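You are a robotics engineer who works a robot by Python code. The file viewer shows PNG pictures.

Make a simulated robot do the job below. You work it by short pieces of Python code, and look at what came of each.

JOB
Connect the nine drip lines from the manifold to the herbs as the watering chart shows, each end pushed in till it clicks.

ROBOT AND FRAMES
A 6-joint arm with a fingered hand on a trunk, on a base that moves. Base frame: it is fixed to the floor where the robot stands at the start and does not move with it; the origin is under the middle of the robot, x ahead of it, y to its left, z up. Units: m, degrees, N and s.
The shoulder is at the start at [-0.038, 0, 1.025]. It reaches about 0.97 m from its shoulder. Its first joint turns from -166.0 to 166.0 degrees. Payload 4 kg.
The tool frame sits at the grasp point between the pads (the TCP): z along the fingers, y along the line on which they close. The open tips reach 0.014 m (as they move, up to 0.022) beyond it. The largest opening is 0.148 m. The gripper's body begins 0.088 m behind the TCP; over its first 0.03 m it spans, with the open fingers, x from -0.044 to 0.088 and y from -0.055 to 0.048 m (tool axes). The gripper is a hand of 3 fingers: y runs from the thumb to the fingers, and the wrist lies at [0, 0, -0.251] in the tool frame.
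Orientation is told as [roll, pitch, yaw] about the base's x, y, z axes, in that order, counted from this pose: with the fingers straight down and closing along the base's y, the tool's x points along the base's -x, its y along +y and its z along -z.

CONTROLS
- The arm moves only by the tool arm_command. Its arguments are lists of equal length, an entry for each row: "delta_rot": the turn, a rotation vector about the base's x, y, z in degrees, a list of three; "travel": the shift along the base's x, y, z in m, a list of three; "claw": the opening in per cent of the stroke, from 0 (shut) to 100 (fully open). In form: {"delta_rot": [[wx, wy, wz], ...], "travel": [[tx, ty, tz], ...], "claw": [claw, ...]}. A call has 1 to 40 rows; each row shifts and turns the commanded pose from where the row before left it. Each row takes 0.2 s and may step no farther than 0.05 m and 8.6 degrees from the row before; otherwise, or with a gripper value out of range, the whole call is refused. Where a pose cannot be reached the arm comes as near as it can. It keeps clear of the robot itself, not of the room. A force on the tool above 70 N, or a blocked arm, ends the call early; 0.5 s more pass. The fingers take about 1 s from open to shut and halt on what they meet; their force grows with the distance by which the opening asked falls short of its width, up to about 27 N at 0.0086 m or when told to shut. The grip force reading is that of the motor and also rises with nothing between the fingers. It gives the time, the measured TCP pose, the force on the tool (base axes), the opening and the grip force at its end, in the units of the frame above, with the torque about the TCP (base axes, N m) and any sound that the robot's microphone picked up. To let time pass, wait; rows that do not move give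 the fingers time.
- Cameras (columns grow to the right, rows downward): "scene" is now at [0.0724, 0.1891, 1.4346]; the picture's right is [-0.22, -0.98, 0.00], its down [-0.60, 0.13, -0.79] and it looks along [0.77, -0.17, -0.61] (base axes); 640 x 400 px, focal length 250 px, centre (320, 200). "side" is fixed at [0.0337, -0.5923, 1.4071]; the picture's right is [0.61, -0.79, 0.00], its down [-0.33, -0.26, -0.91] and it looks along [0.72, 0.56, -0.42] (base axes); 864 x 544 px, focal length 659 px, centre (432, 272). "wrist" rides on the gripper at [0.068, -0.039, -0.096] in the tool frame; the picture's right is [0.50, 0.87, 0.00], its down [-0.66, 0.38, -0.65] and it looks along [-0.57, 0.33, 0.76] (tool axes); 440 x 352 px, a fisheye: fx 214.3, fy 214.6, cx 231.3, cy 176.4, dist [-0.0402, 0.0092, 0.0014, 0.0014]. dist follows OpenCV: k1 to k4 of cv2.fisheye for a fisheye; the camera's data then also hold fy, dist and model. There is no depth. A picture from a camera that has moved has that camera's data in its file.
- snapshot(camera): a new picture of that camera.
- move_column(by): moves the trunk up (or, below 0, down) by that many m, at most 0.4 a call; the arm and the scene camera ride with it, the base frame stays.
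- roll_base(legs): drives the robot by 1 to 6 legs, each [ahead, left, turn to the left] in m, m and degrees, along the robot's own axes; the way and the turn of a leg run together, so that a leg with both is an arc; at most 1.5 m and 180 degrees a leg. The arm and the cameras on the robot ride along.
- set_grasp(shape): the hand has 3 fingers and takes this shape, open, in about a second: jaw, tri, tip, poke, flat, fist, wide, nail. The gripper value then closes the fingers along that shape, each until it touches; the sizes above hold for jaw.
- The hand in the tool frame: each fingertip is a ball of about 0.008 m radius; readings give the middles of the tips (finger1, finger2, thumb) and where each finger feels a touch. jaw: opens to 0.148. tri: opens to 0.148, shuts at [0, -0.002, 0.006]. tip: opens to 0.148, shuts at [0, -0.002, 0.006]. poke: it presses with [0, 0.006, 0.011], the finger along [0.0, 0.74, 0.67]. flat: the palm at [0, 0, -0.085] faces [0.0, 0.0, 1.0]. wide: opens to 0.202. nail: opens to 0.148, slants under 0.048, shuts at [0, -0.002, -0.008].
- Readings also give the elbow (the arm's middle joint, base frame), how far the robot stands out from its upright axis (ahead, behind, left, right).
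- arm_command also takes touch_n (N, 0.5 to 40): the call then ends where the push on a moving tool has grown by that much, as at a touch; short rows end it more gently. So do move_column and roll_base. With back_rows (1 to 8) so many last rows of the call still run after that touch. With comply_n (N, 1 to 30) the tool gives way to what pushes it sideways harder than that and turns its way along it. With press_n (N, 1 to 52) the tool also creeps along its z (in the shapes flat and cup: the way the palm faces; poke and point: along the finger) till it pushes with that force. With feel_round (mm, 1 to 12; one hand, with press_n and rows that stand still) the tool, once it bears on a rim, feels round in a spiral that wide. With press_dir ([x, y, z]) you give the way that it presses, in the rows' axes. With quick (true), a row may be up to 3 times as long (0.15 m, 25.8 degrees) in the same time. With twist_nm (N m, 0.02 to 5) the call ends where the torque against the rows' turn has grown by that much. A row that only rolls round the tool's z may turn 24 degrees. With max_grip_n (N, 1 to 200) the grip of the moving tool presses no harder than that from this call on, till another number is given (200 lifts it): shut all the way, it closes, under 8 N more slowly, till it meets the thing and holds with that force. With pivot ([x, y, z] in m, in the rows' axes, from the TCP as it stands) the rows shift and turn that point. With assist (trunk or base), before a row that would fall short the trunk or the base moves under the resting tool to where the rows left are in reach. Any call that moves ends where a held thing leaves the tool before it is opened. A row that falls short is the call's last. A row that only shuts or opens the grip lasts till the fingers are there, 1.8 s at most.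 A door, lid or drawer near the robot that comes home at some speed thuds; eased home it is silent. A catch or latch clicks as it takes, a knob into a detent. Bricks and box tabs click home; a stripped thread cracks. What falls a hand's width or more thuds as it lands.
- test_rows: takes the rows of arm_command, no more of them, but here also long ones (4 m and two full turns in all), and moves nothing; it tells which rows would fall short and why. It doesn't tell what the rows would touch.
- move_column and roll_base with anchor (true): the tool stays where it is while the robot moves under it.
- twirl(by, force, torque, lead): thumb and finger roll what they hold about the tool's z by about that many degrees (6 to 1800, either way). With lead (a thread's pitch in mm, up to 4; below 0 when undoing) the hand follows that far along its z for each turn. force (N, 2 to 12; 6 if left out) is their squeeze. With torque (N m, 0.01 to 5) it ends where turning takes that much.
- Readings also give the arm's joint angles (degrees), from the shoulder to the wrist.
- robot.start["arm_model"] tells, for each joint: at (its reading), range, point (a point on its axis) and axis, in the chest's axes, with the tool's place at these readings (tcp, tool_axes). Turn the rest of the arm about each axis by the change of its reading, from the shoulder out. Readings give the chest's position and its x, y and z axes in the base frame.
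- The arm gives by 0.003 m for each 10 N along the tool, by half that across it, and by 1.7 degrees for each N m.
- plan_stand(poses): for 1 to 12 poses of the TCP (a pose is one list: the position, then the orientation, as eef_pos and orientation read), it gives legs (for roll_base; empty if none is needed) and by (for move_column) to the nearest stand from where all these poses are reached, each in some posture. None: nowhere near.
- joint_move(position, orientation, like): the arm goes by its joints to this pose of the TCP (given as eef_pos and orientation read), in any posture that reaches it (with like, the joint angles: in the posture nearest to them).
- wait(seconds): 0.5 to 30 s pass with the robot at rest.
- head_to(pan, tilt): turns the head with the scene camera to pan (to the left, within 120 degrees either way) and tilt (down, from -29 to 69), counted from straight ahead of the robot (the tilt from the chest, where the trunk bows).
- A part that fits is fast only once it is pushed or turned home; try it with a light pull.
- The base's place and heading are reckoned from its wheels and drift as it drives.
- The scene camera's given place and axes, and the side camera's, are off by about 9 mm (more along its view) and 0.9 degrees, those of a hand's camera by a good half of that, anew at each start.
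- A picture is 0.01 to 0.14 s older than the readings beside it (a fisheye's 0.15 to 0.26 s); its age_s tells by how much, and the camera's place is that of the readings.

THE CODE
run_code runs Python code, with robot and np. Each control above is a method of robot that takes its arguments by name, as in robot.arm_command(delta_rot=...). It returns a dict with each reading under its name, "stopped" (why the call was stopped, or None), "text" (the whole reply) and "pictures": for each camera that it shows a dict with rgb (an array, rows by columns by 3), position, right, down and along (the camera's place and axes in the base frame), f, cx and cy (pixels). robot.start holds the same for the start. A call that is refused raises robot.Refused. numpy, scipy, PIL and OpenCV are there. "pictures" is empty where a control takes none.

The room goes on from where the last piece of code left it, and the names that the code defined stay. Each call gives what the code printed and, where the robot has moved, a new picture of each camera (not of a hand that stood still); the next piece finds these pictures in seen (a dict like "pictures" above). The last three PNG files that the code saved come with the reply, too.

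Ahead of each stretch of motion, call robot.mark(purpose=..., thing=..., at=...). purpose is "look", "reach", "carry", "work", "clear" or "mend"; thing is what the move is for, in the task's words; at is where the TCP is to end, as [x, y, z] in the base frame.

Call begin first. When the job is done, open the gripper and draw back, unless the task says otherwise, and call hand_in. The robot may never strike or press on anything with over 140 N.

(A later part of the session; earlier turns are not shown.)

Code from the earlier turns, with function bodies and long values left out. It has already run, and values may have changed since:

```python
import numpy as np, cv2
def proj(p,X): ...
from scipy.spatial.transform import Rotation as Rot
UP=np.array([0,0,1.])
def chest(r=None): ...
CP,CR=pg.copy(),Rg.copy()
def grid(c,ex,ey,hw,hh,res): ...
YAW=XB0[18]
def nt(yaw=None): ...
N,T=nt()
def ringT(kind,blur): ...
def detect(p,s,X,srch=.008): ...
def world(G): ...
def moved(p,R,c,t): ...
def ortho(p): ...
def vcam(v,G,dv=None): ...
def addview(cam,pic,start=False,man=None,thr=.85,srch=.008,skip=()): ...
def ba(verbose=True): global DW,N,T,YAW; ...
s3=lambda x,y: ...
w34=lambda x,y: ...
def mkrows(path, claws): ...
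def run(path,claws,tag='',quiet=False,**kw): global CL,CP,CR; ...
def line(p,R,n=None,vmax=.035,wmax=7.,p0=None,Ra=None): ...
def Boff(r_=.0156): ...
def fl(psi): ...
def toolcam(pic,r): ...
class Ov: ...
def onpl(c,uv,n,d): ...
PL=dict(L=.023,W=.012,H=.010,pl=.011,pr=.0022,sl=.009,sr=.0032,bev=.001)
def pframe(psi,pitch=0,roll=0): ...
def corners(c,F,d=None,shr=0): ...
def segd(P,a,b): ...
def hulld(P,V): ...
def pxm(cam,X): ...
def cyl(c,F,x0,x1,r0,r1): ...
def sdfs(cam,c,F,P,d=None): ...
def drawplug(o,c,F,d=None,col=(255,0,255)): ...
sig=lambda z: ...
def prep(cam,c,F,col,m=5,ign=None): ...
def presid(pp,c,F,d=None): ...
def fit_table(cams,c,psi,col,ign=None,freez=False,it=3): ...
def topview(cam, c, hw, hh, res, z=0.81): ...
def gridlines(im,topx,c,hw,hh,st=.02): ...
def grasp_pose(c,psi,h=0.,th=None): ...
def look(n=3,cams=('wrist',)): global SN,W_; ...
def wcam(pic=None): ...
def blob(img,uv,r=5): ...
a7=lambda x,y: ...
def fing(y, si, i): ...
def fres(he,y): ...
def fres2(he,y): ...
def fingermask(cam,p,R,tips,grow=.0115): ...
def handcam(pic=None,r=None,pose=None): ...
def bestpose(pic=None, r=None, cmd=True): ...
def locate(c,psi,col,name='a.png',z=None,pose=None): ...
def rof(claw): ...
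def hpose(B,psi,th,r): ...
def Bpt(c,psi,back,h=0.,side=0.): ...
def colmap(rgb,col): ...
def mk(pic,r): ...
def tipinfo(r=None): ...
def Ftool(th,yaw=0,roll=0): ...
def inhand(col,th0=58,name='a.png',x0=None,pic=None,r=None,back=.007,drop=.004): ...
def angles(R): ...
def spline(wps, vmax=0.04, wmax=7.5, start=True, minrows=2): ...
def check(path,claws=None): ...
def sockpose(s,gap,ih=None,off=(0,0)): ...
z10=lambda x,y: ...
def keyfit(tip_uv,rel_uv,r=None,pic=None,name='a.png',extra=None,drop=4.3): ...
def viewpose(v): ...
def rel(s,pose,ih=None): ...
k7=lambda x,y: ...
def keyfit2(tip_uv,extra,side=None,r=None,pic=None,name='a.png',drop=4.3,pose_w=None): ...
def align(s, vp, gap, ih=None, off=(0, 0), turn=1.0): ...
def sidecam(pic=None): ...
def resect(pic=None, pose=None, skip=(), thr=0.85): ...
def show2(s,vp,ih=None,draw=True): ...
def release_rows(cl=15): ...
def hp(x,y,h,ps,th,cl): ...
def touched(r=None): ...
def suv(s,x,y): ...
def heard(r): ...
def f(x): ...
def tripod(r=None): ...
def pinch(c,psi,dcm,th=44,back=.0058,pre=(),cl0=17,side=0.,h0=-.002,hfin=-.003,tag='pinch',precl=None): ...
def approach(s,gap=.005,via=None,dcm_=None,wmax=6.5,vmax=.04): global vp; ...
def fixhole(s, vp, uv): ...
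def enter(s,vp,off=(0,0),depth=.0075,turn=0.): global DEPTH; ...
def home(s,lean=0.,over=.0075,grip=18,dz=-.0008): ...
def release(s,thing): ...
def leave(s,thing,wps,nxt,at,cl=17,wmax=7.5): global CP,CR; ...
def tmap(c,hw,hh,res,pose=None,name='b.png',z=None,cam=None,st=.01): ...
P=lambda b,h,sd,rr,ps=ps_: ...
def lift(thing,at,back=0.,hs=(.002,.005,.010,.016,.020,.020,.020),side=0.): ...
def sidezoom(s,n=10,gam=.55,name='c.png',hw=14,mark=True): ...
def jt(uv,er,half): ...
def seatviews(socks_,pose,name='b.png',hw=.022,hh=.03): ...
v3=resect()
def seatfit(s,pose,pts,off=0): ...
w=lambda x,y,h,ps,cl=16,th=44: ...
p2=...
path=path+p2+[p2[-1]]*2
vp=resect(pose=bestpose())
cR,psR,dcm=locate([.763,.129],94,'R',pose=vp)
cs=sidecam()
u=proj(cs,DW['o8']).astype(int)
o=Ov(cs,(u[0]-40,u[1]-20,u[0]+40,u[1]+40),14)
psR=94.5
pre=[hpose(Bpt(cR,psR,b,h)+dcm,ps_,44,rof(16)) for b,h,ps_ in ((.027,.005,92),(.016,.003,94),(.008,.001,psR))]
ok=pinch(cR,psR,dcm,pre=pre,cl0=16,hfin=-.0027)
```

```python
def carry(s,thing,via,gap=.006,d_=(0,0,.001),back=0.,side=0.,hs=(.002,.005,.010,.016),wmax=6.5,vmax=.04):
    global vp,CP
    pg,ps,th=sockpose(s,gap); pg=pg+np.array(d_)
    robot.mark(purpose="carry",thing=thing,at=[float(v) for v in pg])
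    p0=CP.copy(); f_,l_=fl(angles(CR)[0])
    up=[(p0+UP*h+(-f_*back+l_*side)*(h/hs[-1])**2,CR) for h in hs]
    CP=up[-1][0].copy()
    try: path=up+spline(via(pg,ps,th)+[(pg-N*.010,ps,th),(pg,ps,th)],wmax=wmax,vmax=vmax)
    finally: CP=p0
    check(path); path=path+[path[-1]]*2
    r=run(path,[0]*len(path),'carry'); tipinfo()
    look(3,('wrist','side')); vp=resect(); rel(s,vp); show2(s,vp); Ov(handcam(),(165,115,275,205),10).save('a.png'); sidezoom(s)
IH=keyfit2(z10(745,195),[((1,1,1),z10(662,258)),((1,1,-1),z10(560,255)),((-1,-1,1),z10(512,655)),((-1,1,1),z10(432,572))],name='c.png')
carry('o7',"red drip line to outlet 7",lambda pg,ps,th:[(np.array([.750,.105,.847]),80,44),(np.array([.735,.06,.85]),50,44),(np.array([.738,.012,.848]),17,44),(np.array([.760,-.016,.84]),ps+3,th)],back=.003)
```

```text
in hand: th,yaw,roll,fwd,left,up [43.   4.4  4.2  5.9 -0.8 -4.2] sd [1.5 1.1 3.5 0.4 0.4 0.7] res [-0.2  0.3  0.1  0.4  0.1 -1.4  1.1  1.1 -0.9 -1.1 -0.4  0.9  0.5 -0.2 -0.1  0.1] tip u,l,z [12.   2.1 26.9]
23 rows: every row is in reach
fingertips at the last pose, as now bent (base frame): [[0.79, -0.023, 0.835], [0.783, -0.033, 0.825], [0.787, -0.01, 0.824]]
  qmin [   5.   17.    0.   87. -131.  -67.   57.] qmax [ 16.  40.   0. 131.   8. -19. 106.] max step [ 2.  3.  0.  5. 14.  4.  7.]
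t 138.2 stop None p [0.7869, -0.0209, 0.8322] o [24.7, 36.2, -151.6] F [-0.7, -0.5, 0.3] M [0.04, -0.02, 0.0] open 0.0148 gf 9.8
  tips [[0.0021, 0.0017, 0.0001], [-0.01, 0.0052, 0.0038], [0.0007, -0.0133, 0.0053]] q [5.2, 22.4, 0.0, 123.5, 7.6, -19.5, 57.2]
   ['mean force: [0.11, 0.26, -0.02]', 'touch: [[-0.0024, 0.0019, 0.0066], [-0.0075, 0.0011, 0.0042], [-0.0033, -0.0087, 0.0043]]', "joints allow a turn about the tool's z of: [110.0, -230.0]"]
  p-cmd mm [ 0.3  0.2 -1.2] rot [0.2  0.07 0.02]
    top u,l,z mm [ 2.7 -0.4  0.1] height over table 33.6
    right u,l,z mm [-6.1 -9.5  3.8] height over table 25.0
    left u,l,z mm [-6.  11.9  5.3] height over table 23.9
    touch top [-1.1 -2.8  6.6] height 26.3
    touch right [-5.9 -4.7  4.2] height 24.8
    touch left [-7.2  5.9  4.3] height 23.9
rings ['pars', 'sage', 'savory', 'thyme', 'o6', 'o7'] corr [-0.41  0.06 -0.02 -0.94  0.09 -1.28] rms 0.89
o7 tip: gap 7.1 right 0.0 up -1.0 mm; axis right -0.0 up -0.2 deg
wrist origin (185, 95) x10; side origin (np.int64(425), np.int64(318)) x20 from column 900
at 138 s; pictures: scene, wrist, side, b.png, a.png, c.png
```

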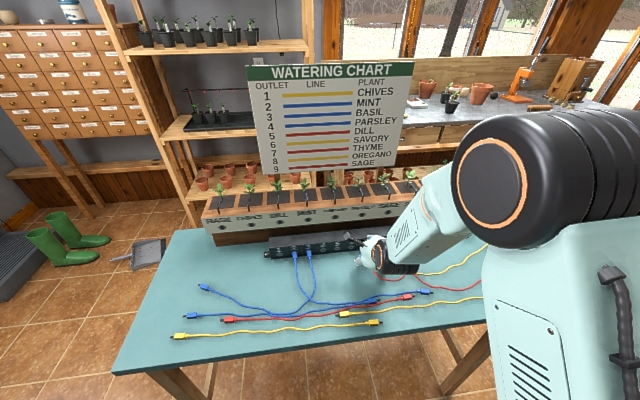

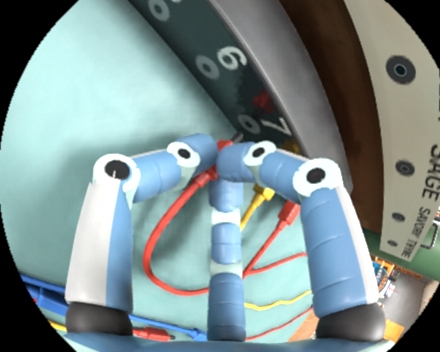

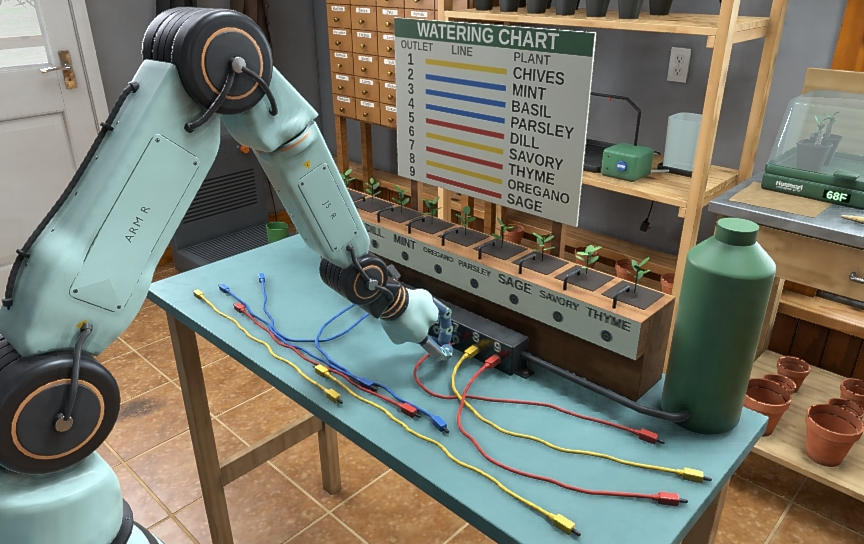

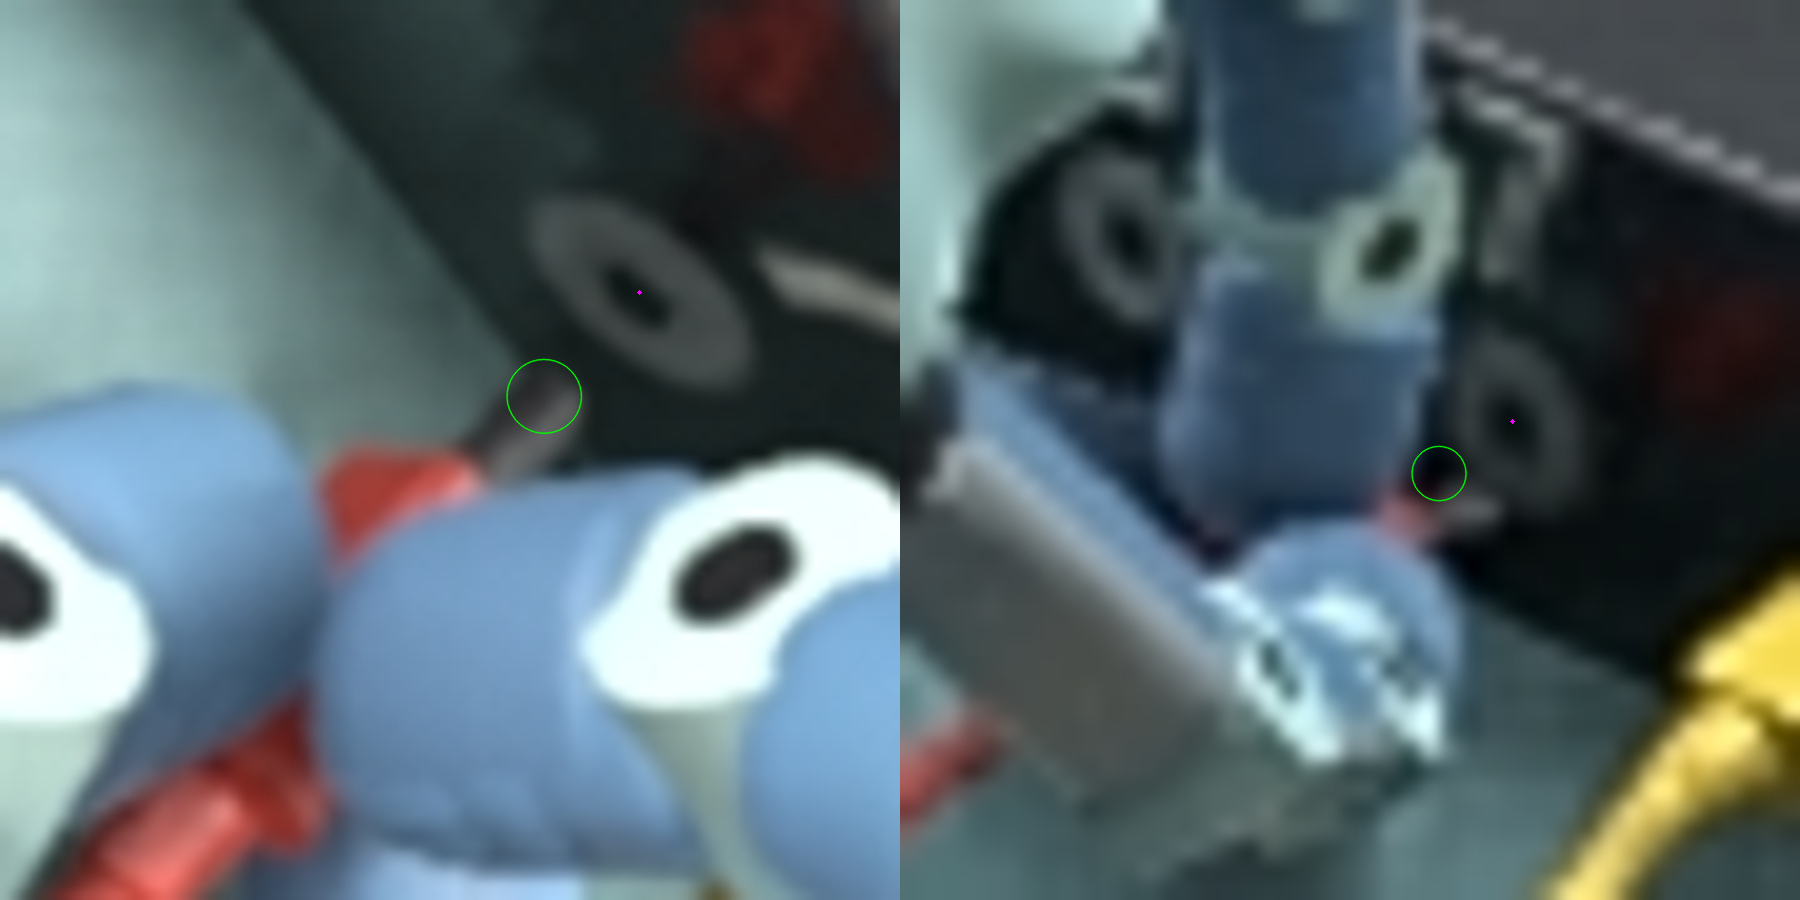

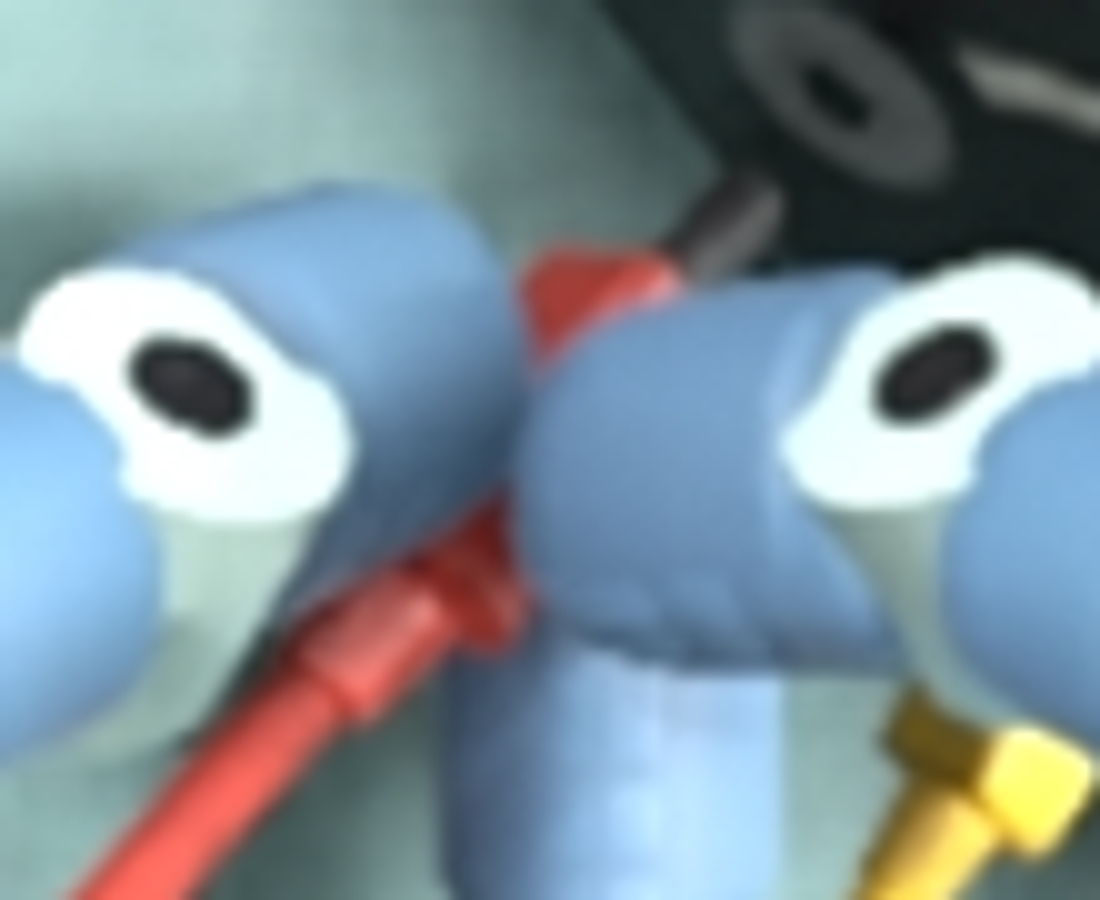

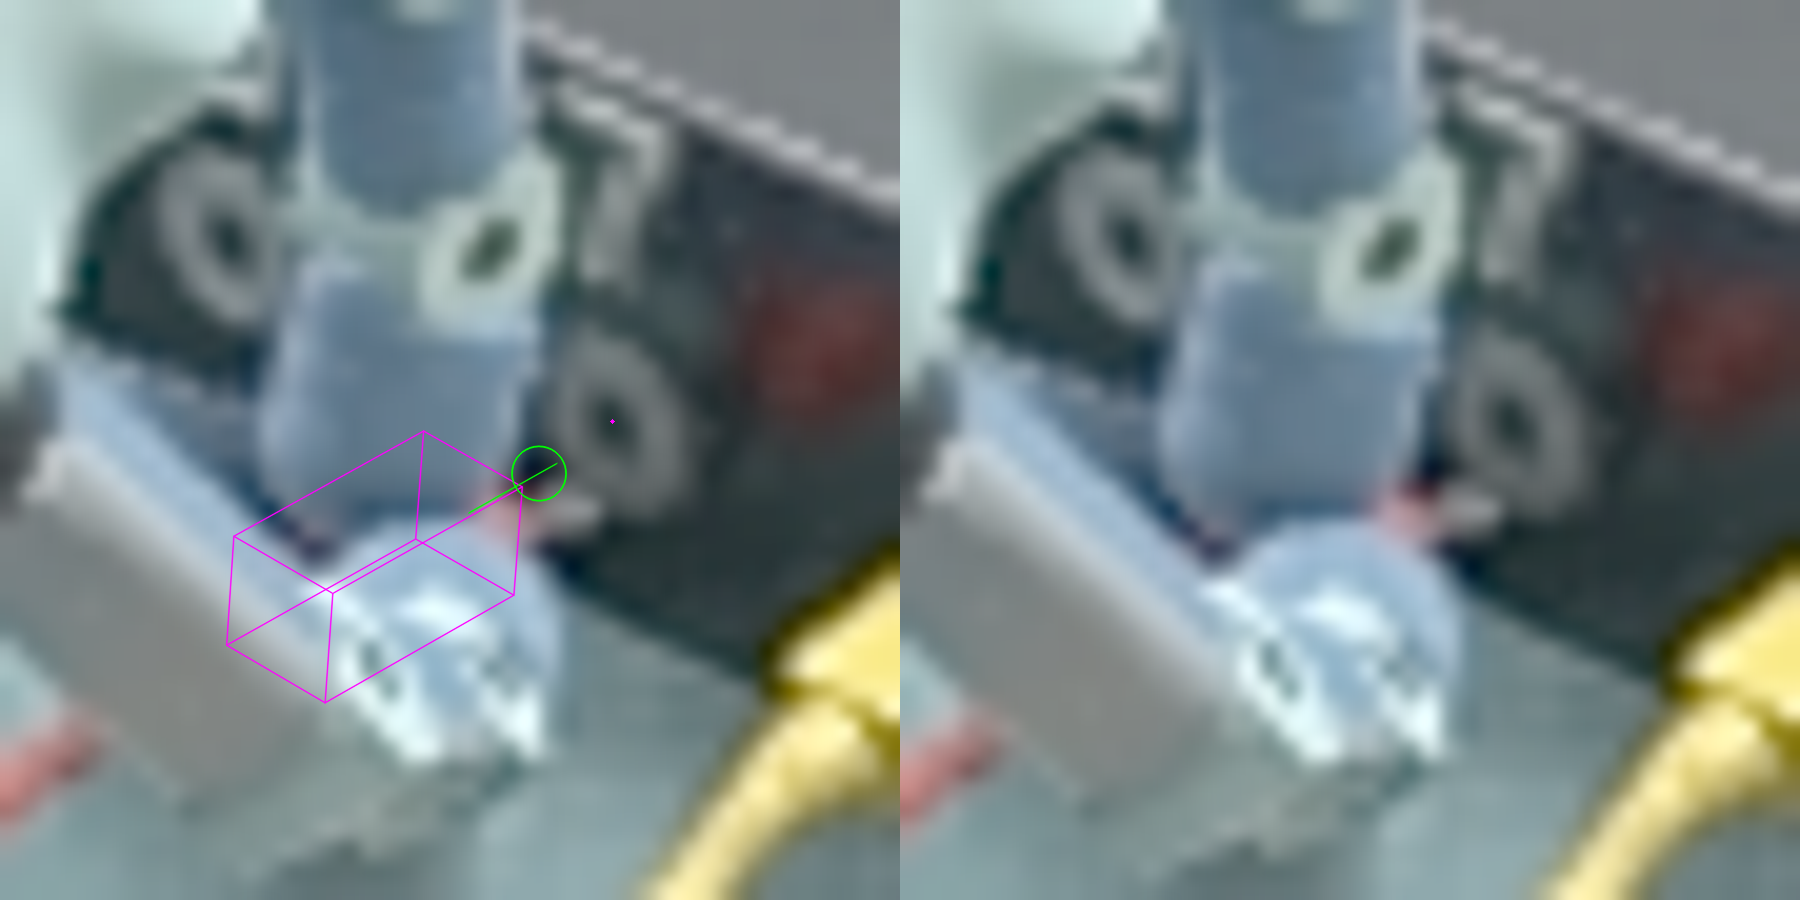

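```python
vp=fixhole('o7',vp,z10(840,97))
IH=keyfit2(z10(745,206),[((1,1,1),z10(657,264)),((1,1,-1),z10(556,258)),((-1,-1,1),z10(500,640)),((-1,1,1),z10(425,562))],side=suv('o7',1475,513),pose_w=vp)
rel('o7',vp); seatviews(['o8','o9'],vp)
```

```text
hole shift mm [ 0.18  0.19 -0.03]
in hand: th,yaw,roll,fwd,left,up [45.   0.2  1.3  6.3 -1.4 -5.4] sd [1.3 1.  3.4 0.3 0.4 0.7] res [-0.7  1.  -1.8 -1.3  0.4 -0.6  0.6 -1.2  1.3  1.2 -0.9 -2.8 -0.3  0.   0.2 -0.1 -1.6 -0.7] tip u,l,z [10.8 -0.  29.1]
o7 tip: gap 6.5 right 2.0 up -3.4 mm; axis right 4.1 up -2.2 deg
at 138 s; pictures: a.png, b.png
```

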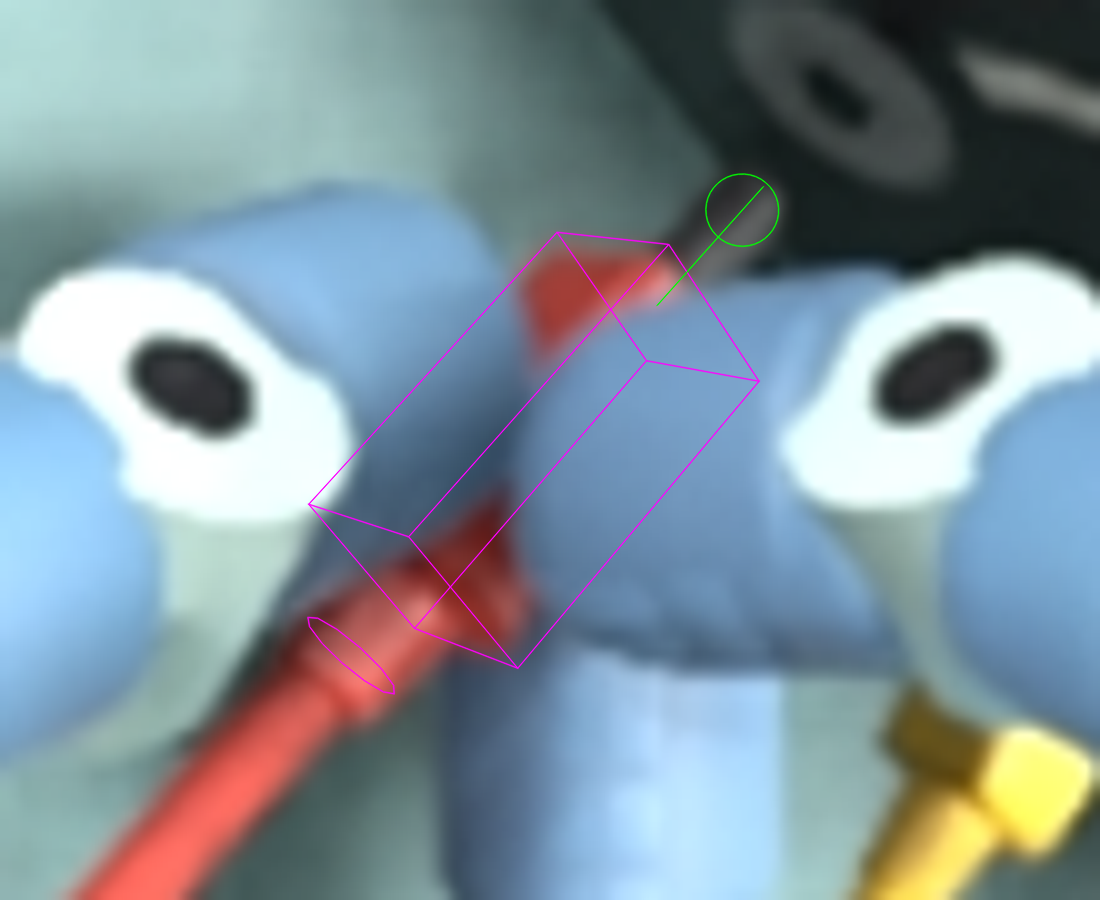

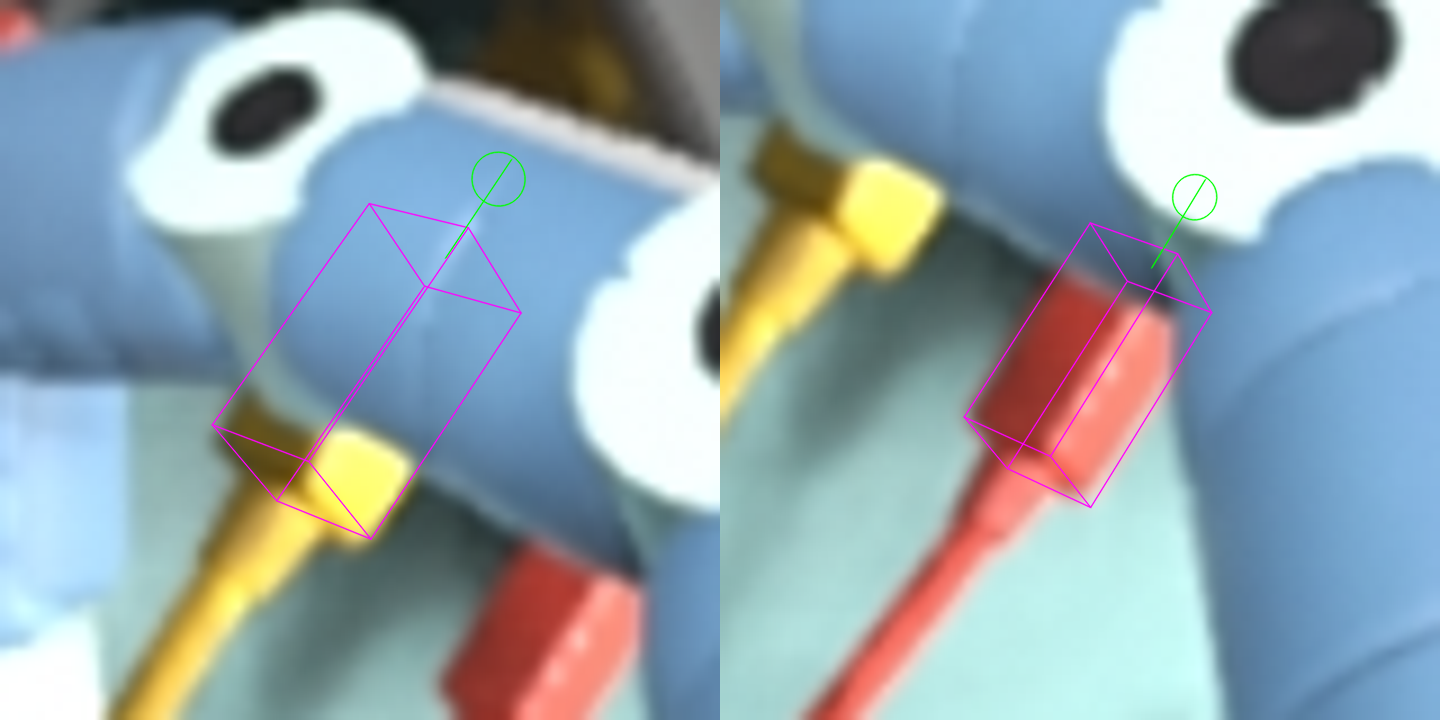

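```python
robot.mark(purpose="work",thing="red drip line into outlet 7",at=[float(v) for v in vp[0]+N*.0175])
v2=enter('o7',vp,off=(-.0003,-.0002))
```

```text
t 140.1 stop stopped in row 6: the force on the tool changed by as much as was asked; the commanded pose now lies on the row's line, as far along as the tool got p [0.7978, -0.021, 0.8366] o [24.7, 36.2, -151.6] F [-0.5, 0.4, -0.5] M [0.02, -0.05, 0.02] open 0.0154 gf 9.9
  tips [[0.0014, 0.001, -0.0001], [-0.01, 0.0052, 0.0038], [0.0007, -0.0133, 0.0053]] q [4.9, 22.8, 0.0, 121.3, 8.8, -17.7, 56.1]
   ['touch: [-, [-0.0079, 0.0007, 0.0033], [-0.0038, -0.009, 0.0051]]', "joints allow a turn about the tool's z of: [120.0, -230.0]", "stopped in row 6: the force on the tool changed by as much as was asked; the commanded pose now lies on the row's line, as far along as the tool got"]
  p-cmd mm [-2.9 -0.9  0. ] rot [0.2  0.07 0.02]
    top u,l,z mm [ 1.7 -0.2 -0.1] height over table 37.5
    right u,l,z mm [-6.1 -9.5  3.8] height over table 29.4
    left u,l,z mm [-6.  11.9  5.3] height over table 28.3
    touch right [-6.5 -4.6  3.3] height 29.5
    touch left [-7.8  5.9  5.1] height 27.3
rings ['pars', 'sage', 'savory', 'thyme', 'o5', 'o6'] corr [-0.14  0.07  0.07 -0.72  0.4  -1.08] rms 0.51
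o7 tip: gap -4.9 right 0.2 up 0.3 mm; axis right 4.0 up -2.1 deg
at 140 s; pictures: scene, wrist, side, a.png
```

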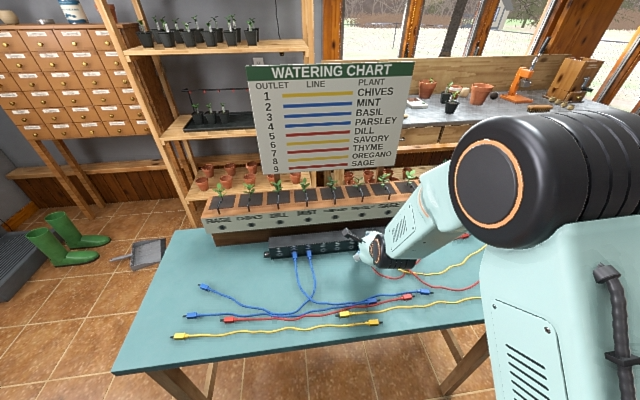

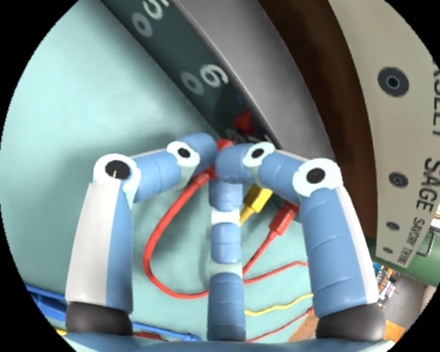

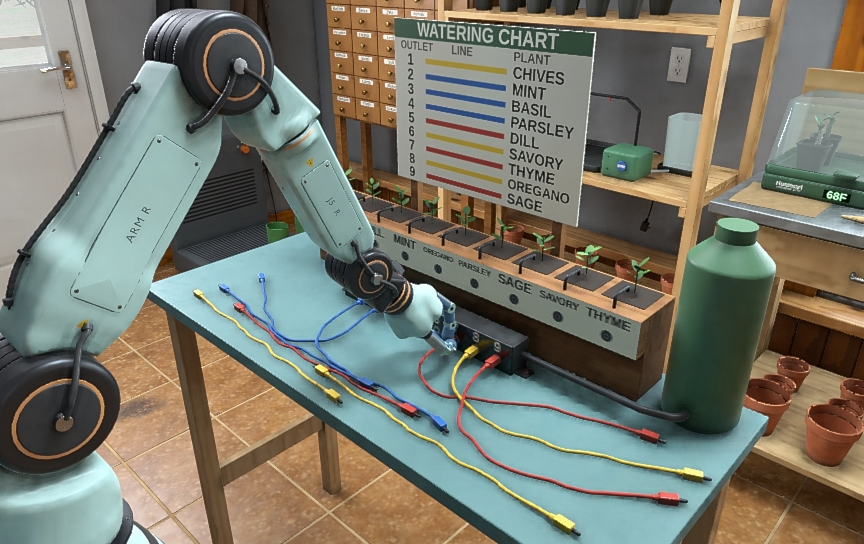

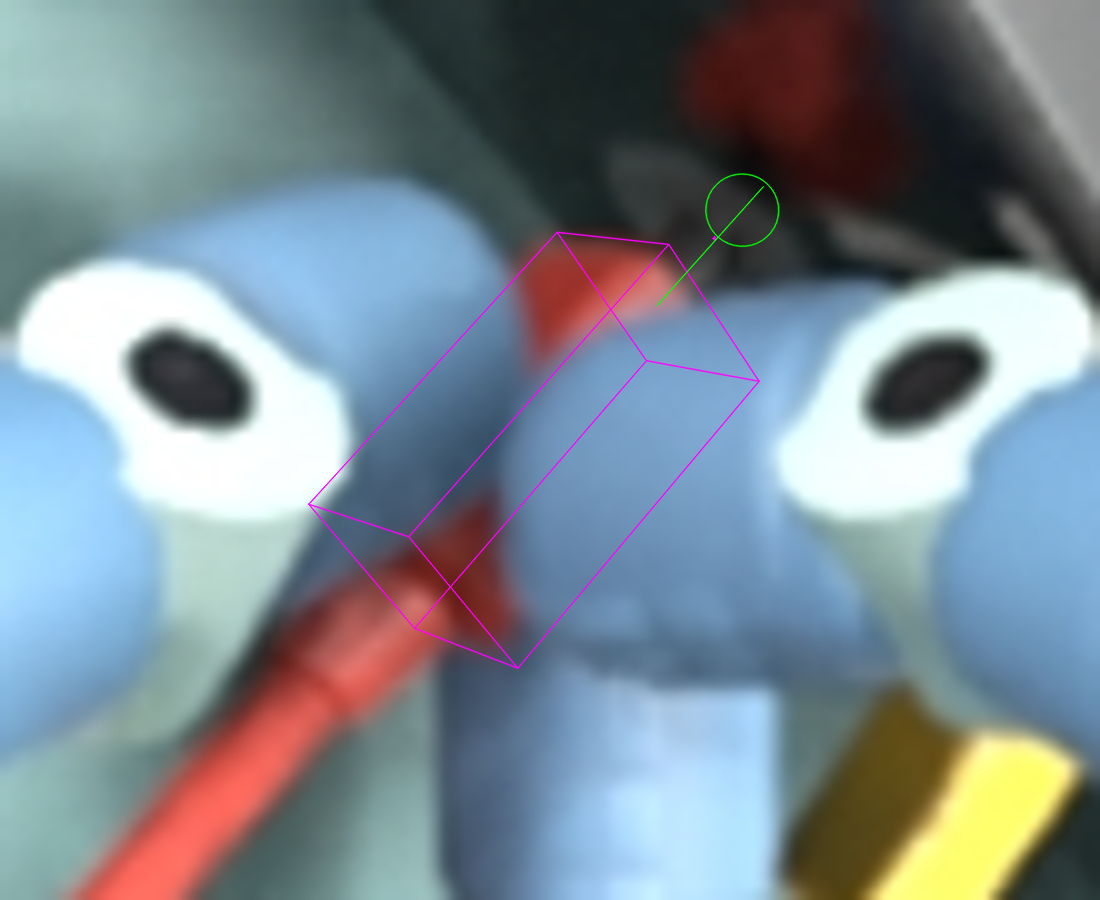

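```python
def home(s,lean=0.,yaw=0.,over=.0075,grip=18,dz=0.,nb=None):
    global v3
    p0,R_=CP.copy(),CR.copy(); M=p0+R_@IH['tip']-N*DEPTH; path=[]
    d=.0112+over-min(DEPTH,.008)
    for k in (.15,.35,.55,.75,.9,1.):
        kk=min(1,k/.5); dR=Rot.from_rotvec((T*np.radians(lean)+UP*np.radians(yaw))*kk).as_matrix()
        path.append((M+dR@(p0+N*d*k*.45-M)+N*d*k*.55+UP*dz*min(1,k*3),dR@R_))
    r=run(path,[0]*len(path),'home',max_grip_n=grip); tipinfo(); print('HEARD',heard(r))
    look(3,('wrist',)); v3=resect(); rel(s,v3); seatviews([s]+(nb or []),v3)
    return heard(r)
h=home('o7',lean=2,yaw=3,nb=['o8'])
```

```text
t 141.5 stop None p [0.805, -0.0212, 0.836] o [26.3, 37.5, -147.4] F [-11.9, 0.0, 2.0] M [0.03, 0.08, -0.04] open 0.0152 gf 17.7
  tips [[0.0002, -0.0001, -0.0025], [-0.0112, 0.0047, 0.0038], [0.0007, -0.0133, 0.0053]] q [6.2, 23.8, 0.0, 120.8, -0.7, -19.9, 62.0]
   ['touch: [[-0.0026, -0.0031, 0.0055], [-0.0082, 0.0008, 0.004], [-0.0023, -0.0082, 0.0058]]', "joints allow a turn about the tool's z of: [110.0, -230.0]", 'heard: snap']
  p-cmd mm [-5.9  1.9 -0. ] rot [-0.27  0.21  0.24]
    top u,l,z mm [ 0.1  0.2 -2.5] height over table 37.6
    right u,l,z mm [-7.3 -9.7  3.8] height over table 27.8
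    left u,l,z mm [-6.  11.9  5.3] height over table 27.7
    touch top [-3.8  1.4  5.5] height 29.1
    touch right [-6.7 -4.8  4. ] height 28.1
    touch left [-6.1  6.   5.8] height 27.3
HEARD snap
rings ['pars', 'sage', 'savory', 'thyme', 'o5', 'o6'] corr [-0.15  0.04 -0.04 -0.17 -0.61 -0.85] rms 0.45
o7 tip: gap -12.7 right -0.2 up 1.3 mm; axis right 1.0 up -0.3 deg
at 142 s; pictures: scene, wrist, side, b.png
```

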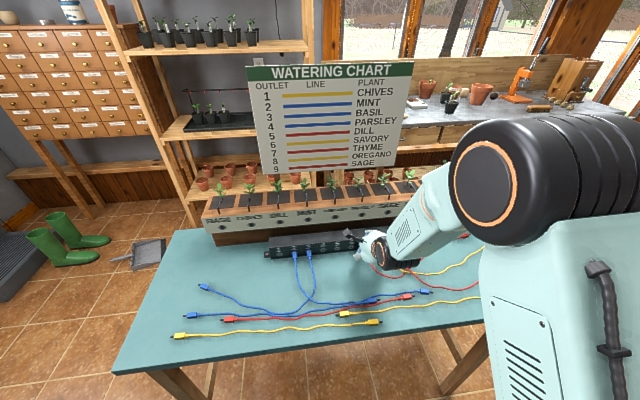

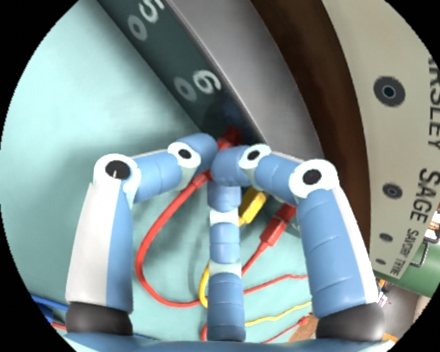

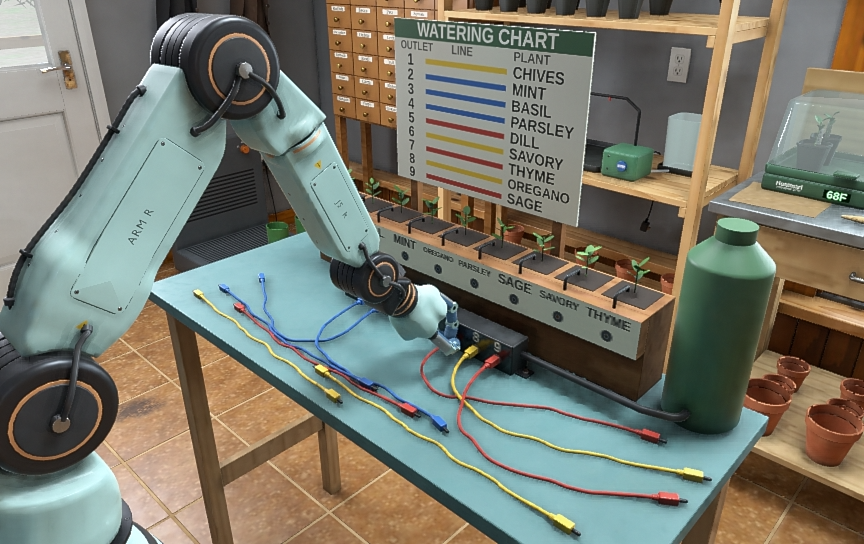

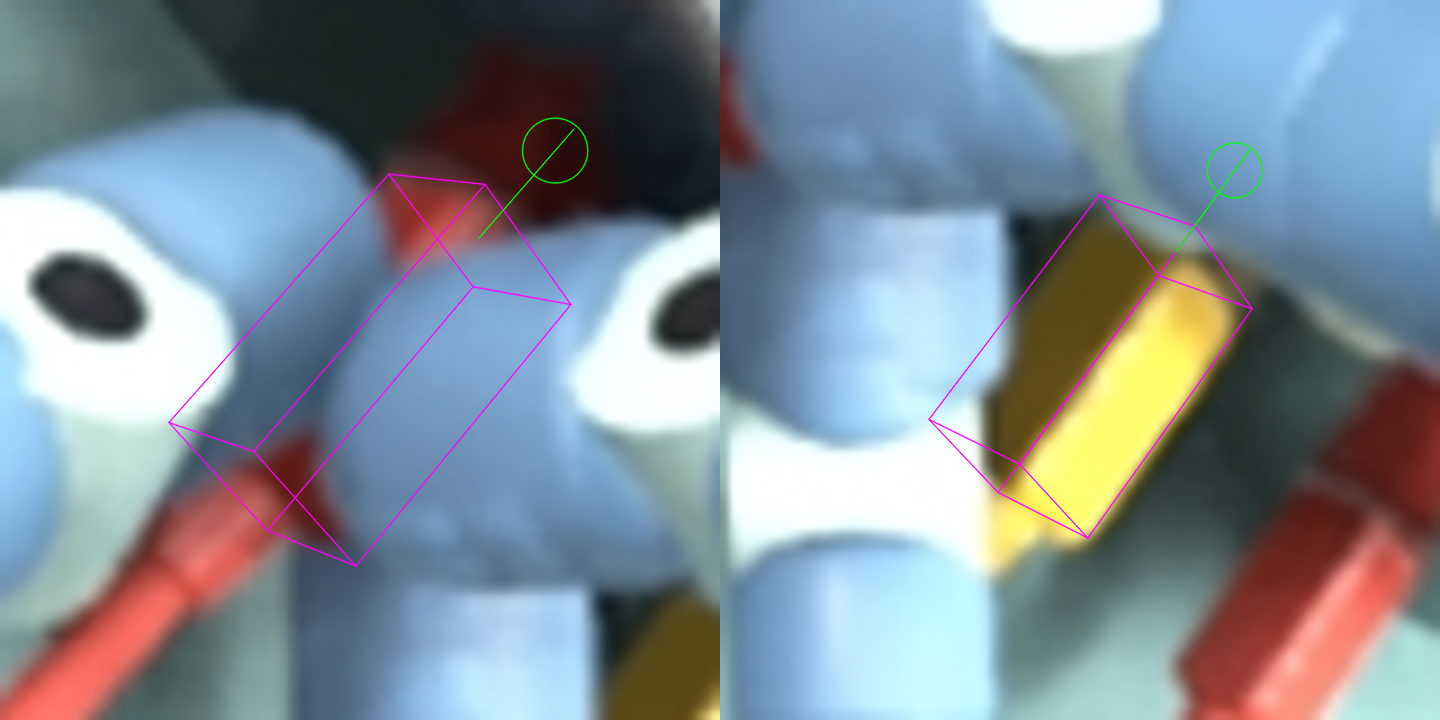

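```python
path,cls=release('o7',"red drip line"); path[-1]=(path[-1][0]+UP*.004,path[-1][1])
r=run(path,[9,13,15,15],'release',quiet=True,max_grip_n=10); print('released',r['stopped'],r['ft_force'],heard(r))
dcm=np.array([0.0005,0,.0012])
def sockgrip(s,d,h=0.,cl=15,th=46,ps=None): 
    ps=YAW if ps is None else ps
    return hpose(DW[s]-N*d+UP*(.0045+h)+dcm,ps,th,rof(cl))
robot.mark(purpose="mend",thing="yellow drip line in outlet 8",at=[float(v) for v in sockgrip('o8',.02)[0]])
path=spline([(sockgrip('o7',.034,.018)[0]+T*.012,YAW,46),(sockgrip('o8',.032,.016)[0]-T*.006,YAW,46),(sockgrip('o8',.027,.003)[0],YAW,46)],vmax=.025); check(path)
r=run(path+[path[-1]]*2,[15]*(len(path)+2),'reach'); tipinfo()
look(4,('wrist',)); vp=resect(); print('cmd-pose',np.round((CP-vp[0])*1000,1)); seatviews(['o8','o9'],vp)
```

```text
released None [0.9, 0.3, 0.3] False
4 rows: every row is in reach
fingertips at the last pose, as now bent (base frame): [[0.798, -0.066, 0.845], [0.787, -0.079, 0.829], [0.79, -0.05, 0.829]]
  qmin [  8.  20.   0. 123. -18. -23.  67.] qmax [ 13.  23.   0. 125.  -7. -21.  74.] max step [3. 2. 0. 1. 6. 1. 4.]
t 144.1 stop None p [0.7915, -0.0656, 0.8398] o [27.4, 38.4, -145.8] F [0.2, 0.4, 0.6] M [-0.02, -0.01, -0.03] open 0.0212 gf 0.1
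  tips [[0.0152, 0.0093, 0.0063], [-0.0163, 0.0095, 0.0062], [0.0005, -0.0188, 0.0067]] q [12.9, 23.2, 0.0, 123.0, -16.5, -23.5, 72.1]
   ['mean force: [-0.44, 0.28, -0.41]', 'touch: [[0.0264, 0.0151, 0.0062], -, -]', "joints allow a turn about the tool's z of: [100.0, -240.0]"]
  p-cmd mm [ 0.1  0.9 -0.8] rot [-0.09  0.1  -0.18]
    top u,l,z mm [17.8 -0.5  6.3] height over table 47.9
    right u,l,z mm [ -9.4 -16.4   6.2] height over table 28.5
    left u,l,z mm [-9.  16.5  6.7] height over table 28.4
    touch top [30.4  0.1  6.2] height 57.0
rings ['sage', 'savory', 'o6'] corr [-0.    0.03  0.03 -1.08  0.36 -1.13] rms 0.61
cmd-pose [ 0.9 -1.2  2.4]
at 144 s; pictures: scene, wrist, side, b.png
```

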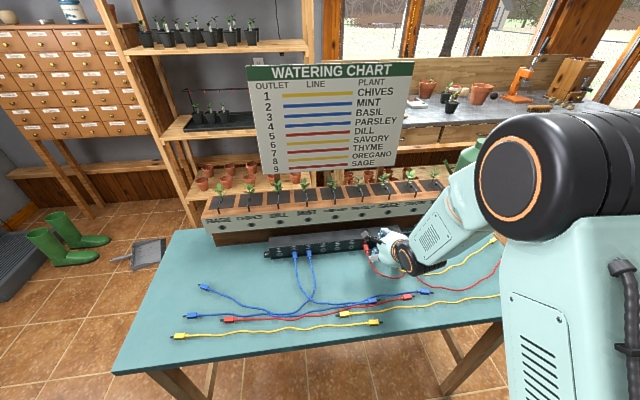

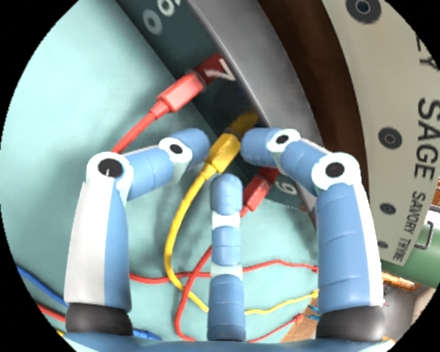

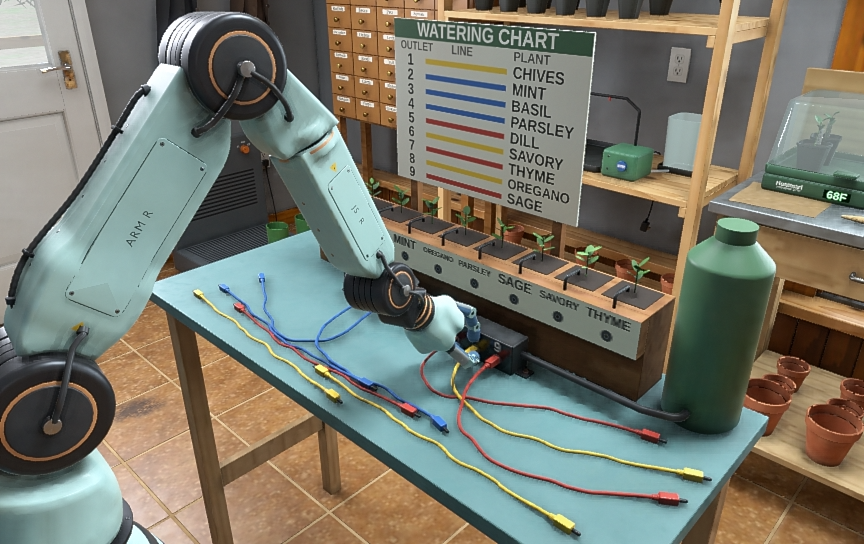

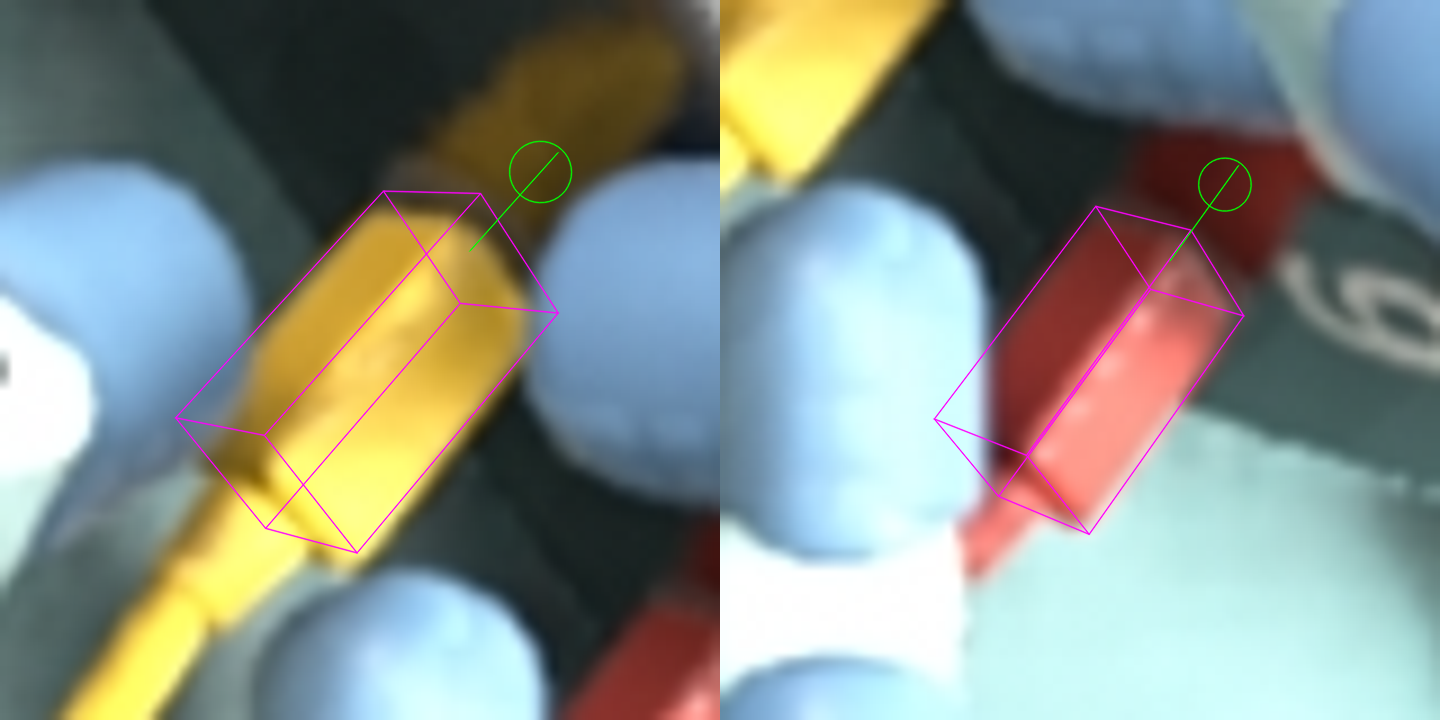

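```python
dcm=np.array([0.0009,-.0009,.0018])
g=lambda d,h,cl,th: sockgrip('o8',d,h,cl,th)
gf_=hpose(DW['o8']-N*.0205+UP*.0035+dcm+T*.0005,YAW,52,.0135)
path=[g(.028,.001,13,49),g(.025,-.0005,12,52),(gf_[0]+UP*.0007,gf_[1]),gf_,gf_,gf_,gf_]
r=run(path,[13,12,11,5,0,0,0],'regrip',max_grip_n=13); tipinfo()
look(3,('wrist',)); vp=resect(); seatviews(['o8','o9'],vp)
```

```text
t 146.0 stop None p [0.7935, -0.0674, 0.8344] o [32.8, 42.8, -142.3] F [-3.9, 0.2, 0.9] M [0.01, 0.03, 0.0] open 0.0151 gf 13.1
  tips [[0.0014, 0.0008, -0.001], [-0.0099, 0.0078, 0.0036], [0.0009, -0.0135, 0.0037]] q [13.2, 25.6, 0.0, 125.5, -12.3, -34.2, 67.6]
   ['mean force: [-3.11, 0.75, 1.12]', 'touch: [[-0.0027, -0.0007, 0.0062], [-0.007, 0.0025, 0.004], [-0.0014, -0.0075, 0.0045]]', "joints allow a turn about the tool's z of: [100.0, -240.0]"]
  p-cmd mm [-1.8  0.9 -0.7] rot [-0.25  0.1  -0.22]
    top u,l,z mm [ 1.6  0.  -1. ] height over table 36.0
    right u,l,z mm [ -4.7 -11.7   3.6] height over table 28.3
    left u,l,z mm [-6.  12.1  3.7] height over table 27.1
    touch top [-2.7 -0.7  6.2] height 28.2
    touch right [-4.8 -5.7  4. ] height 27.9
    touch left [-5.   5.8  4.5] height 27.4
rings ['sage', 'savory', 'thyme', 'o6'] corr [-0.12  0.02  0.07 -1.12  0.71 -0.37] rms 0.57
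at 146 s; pictures: scene, wrist, side, b.png
```

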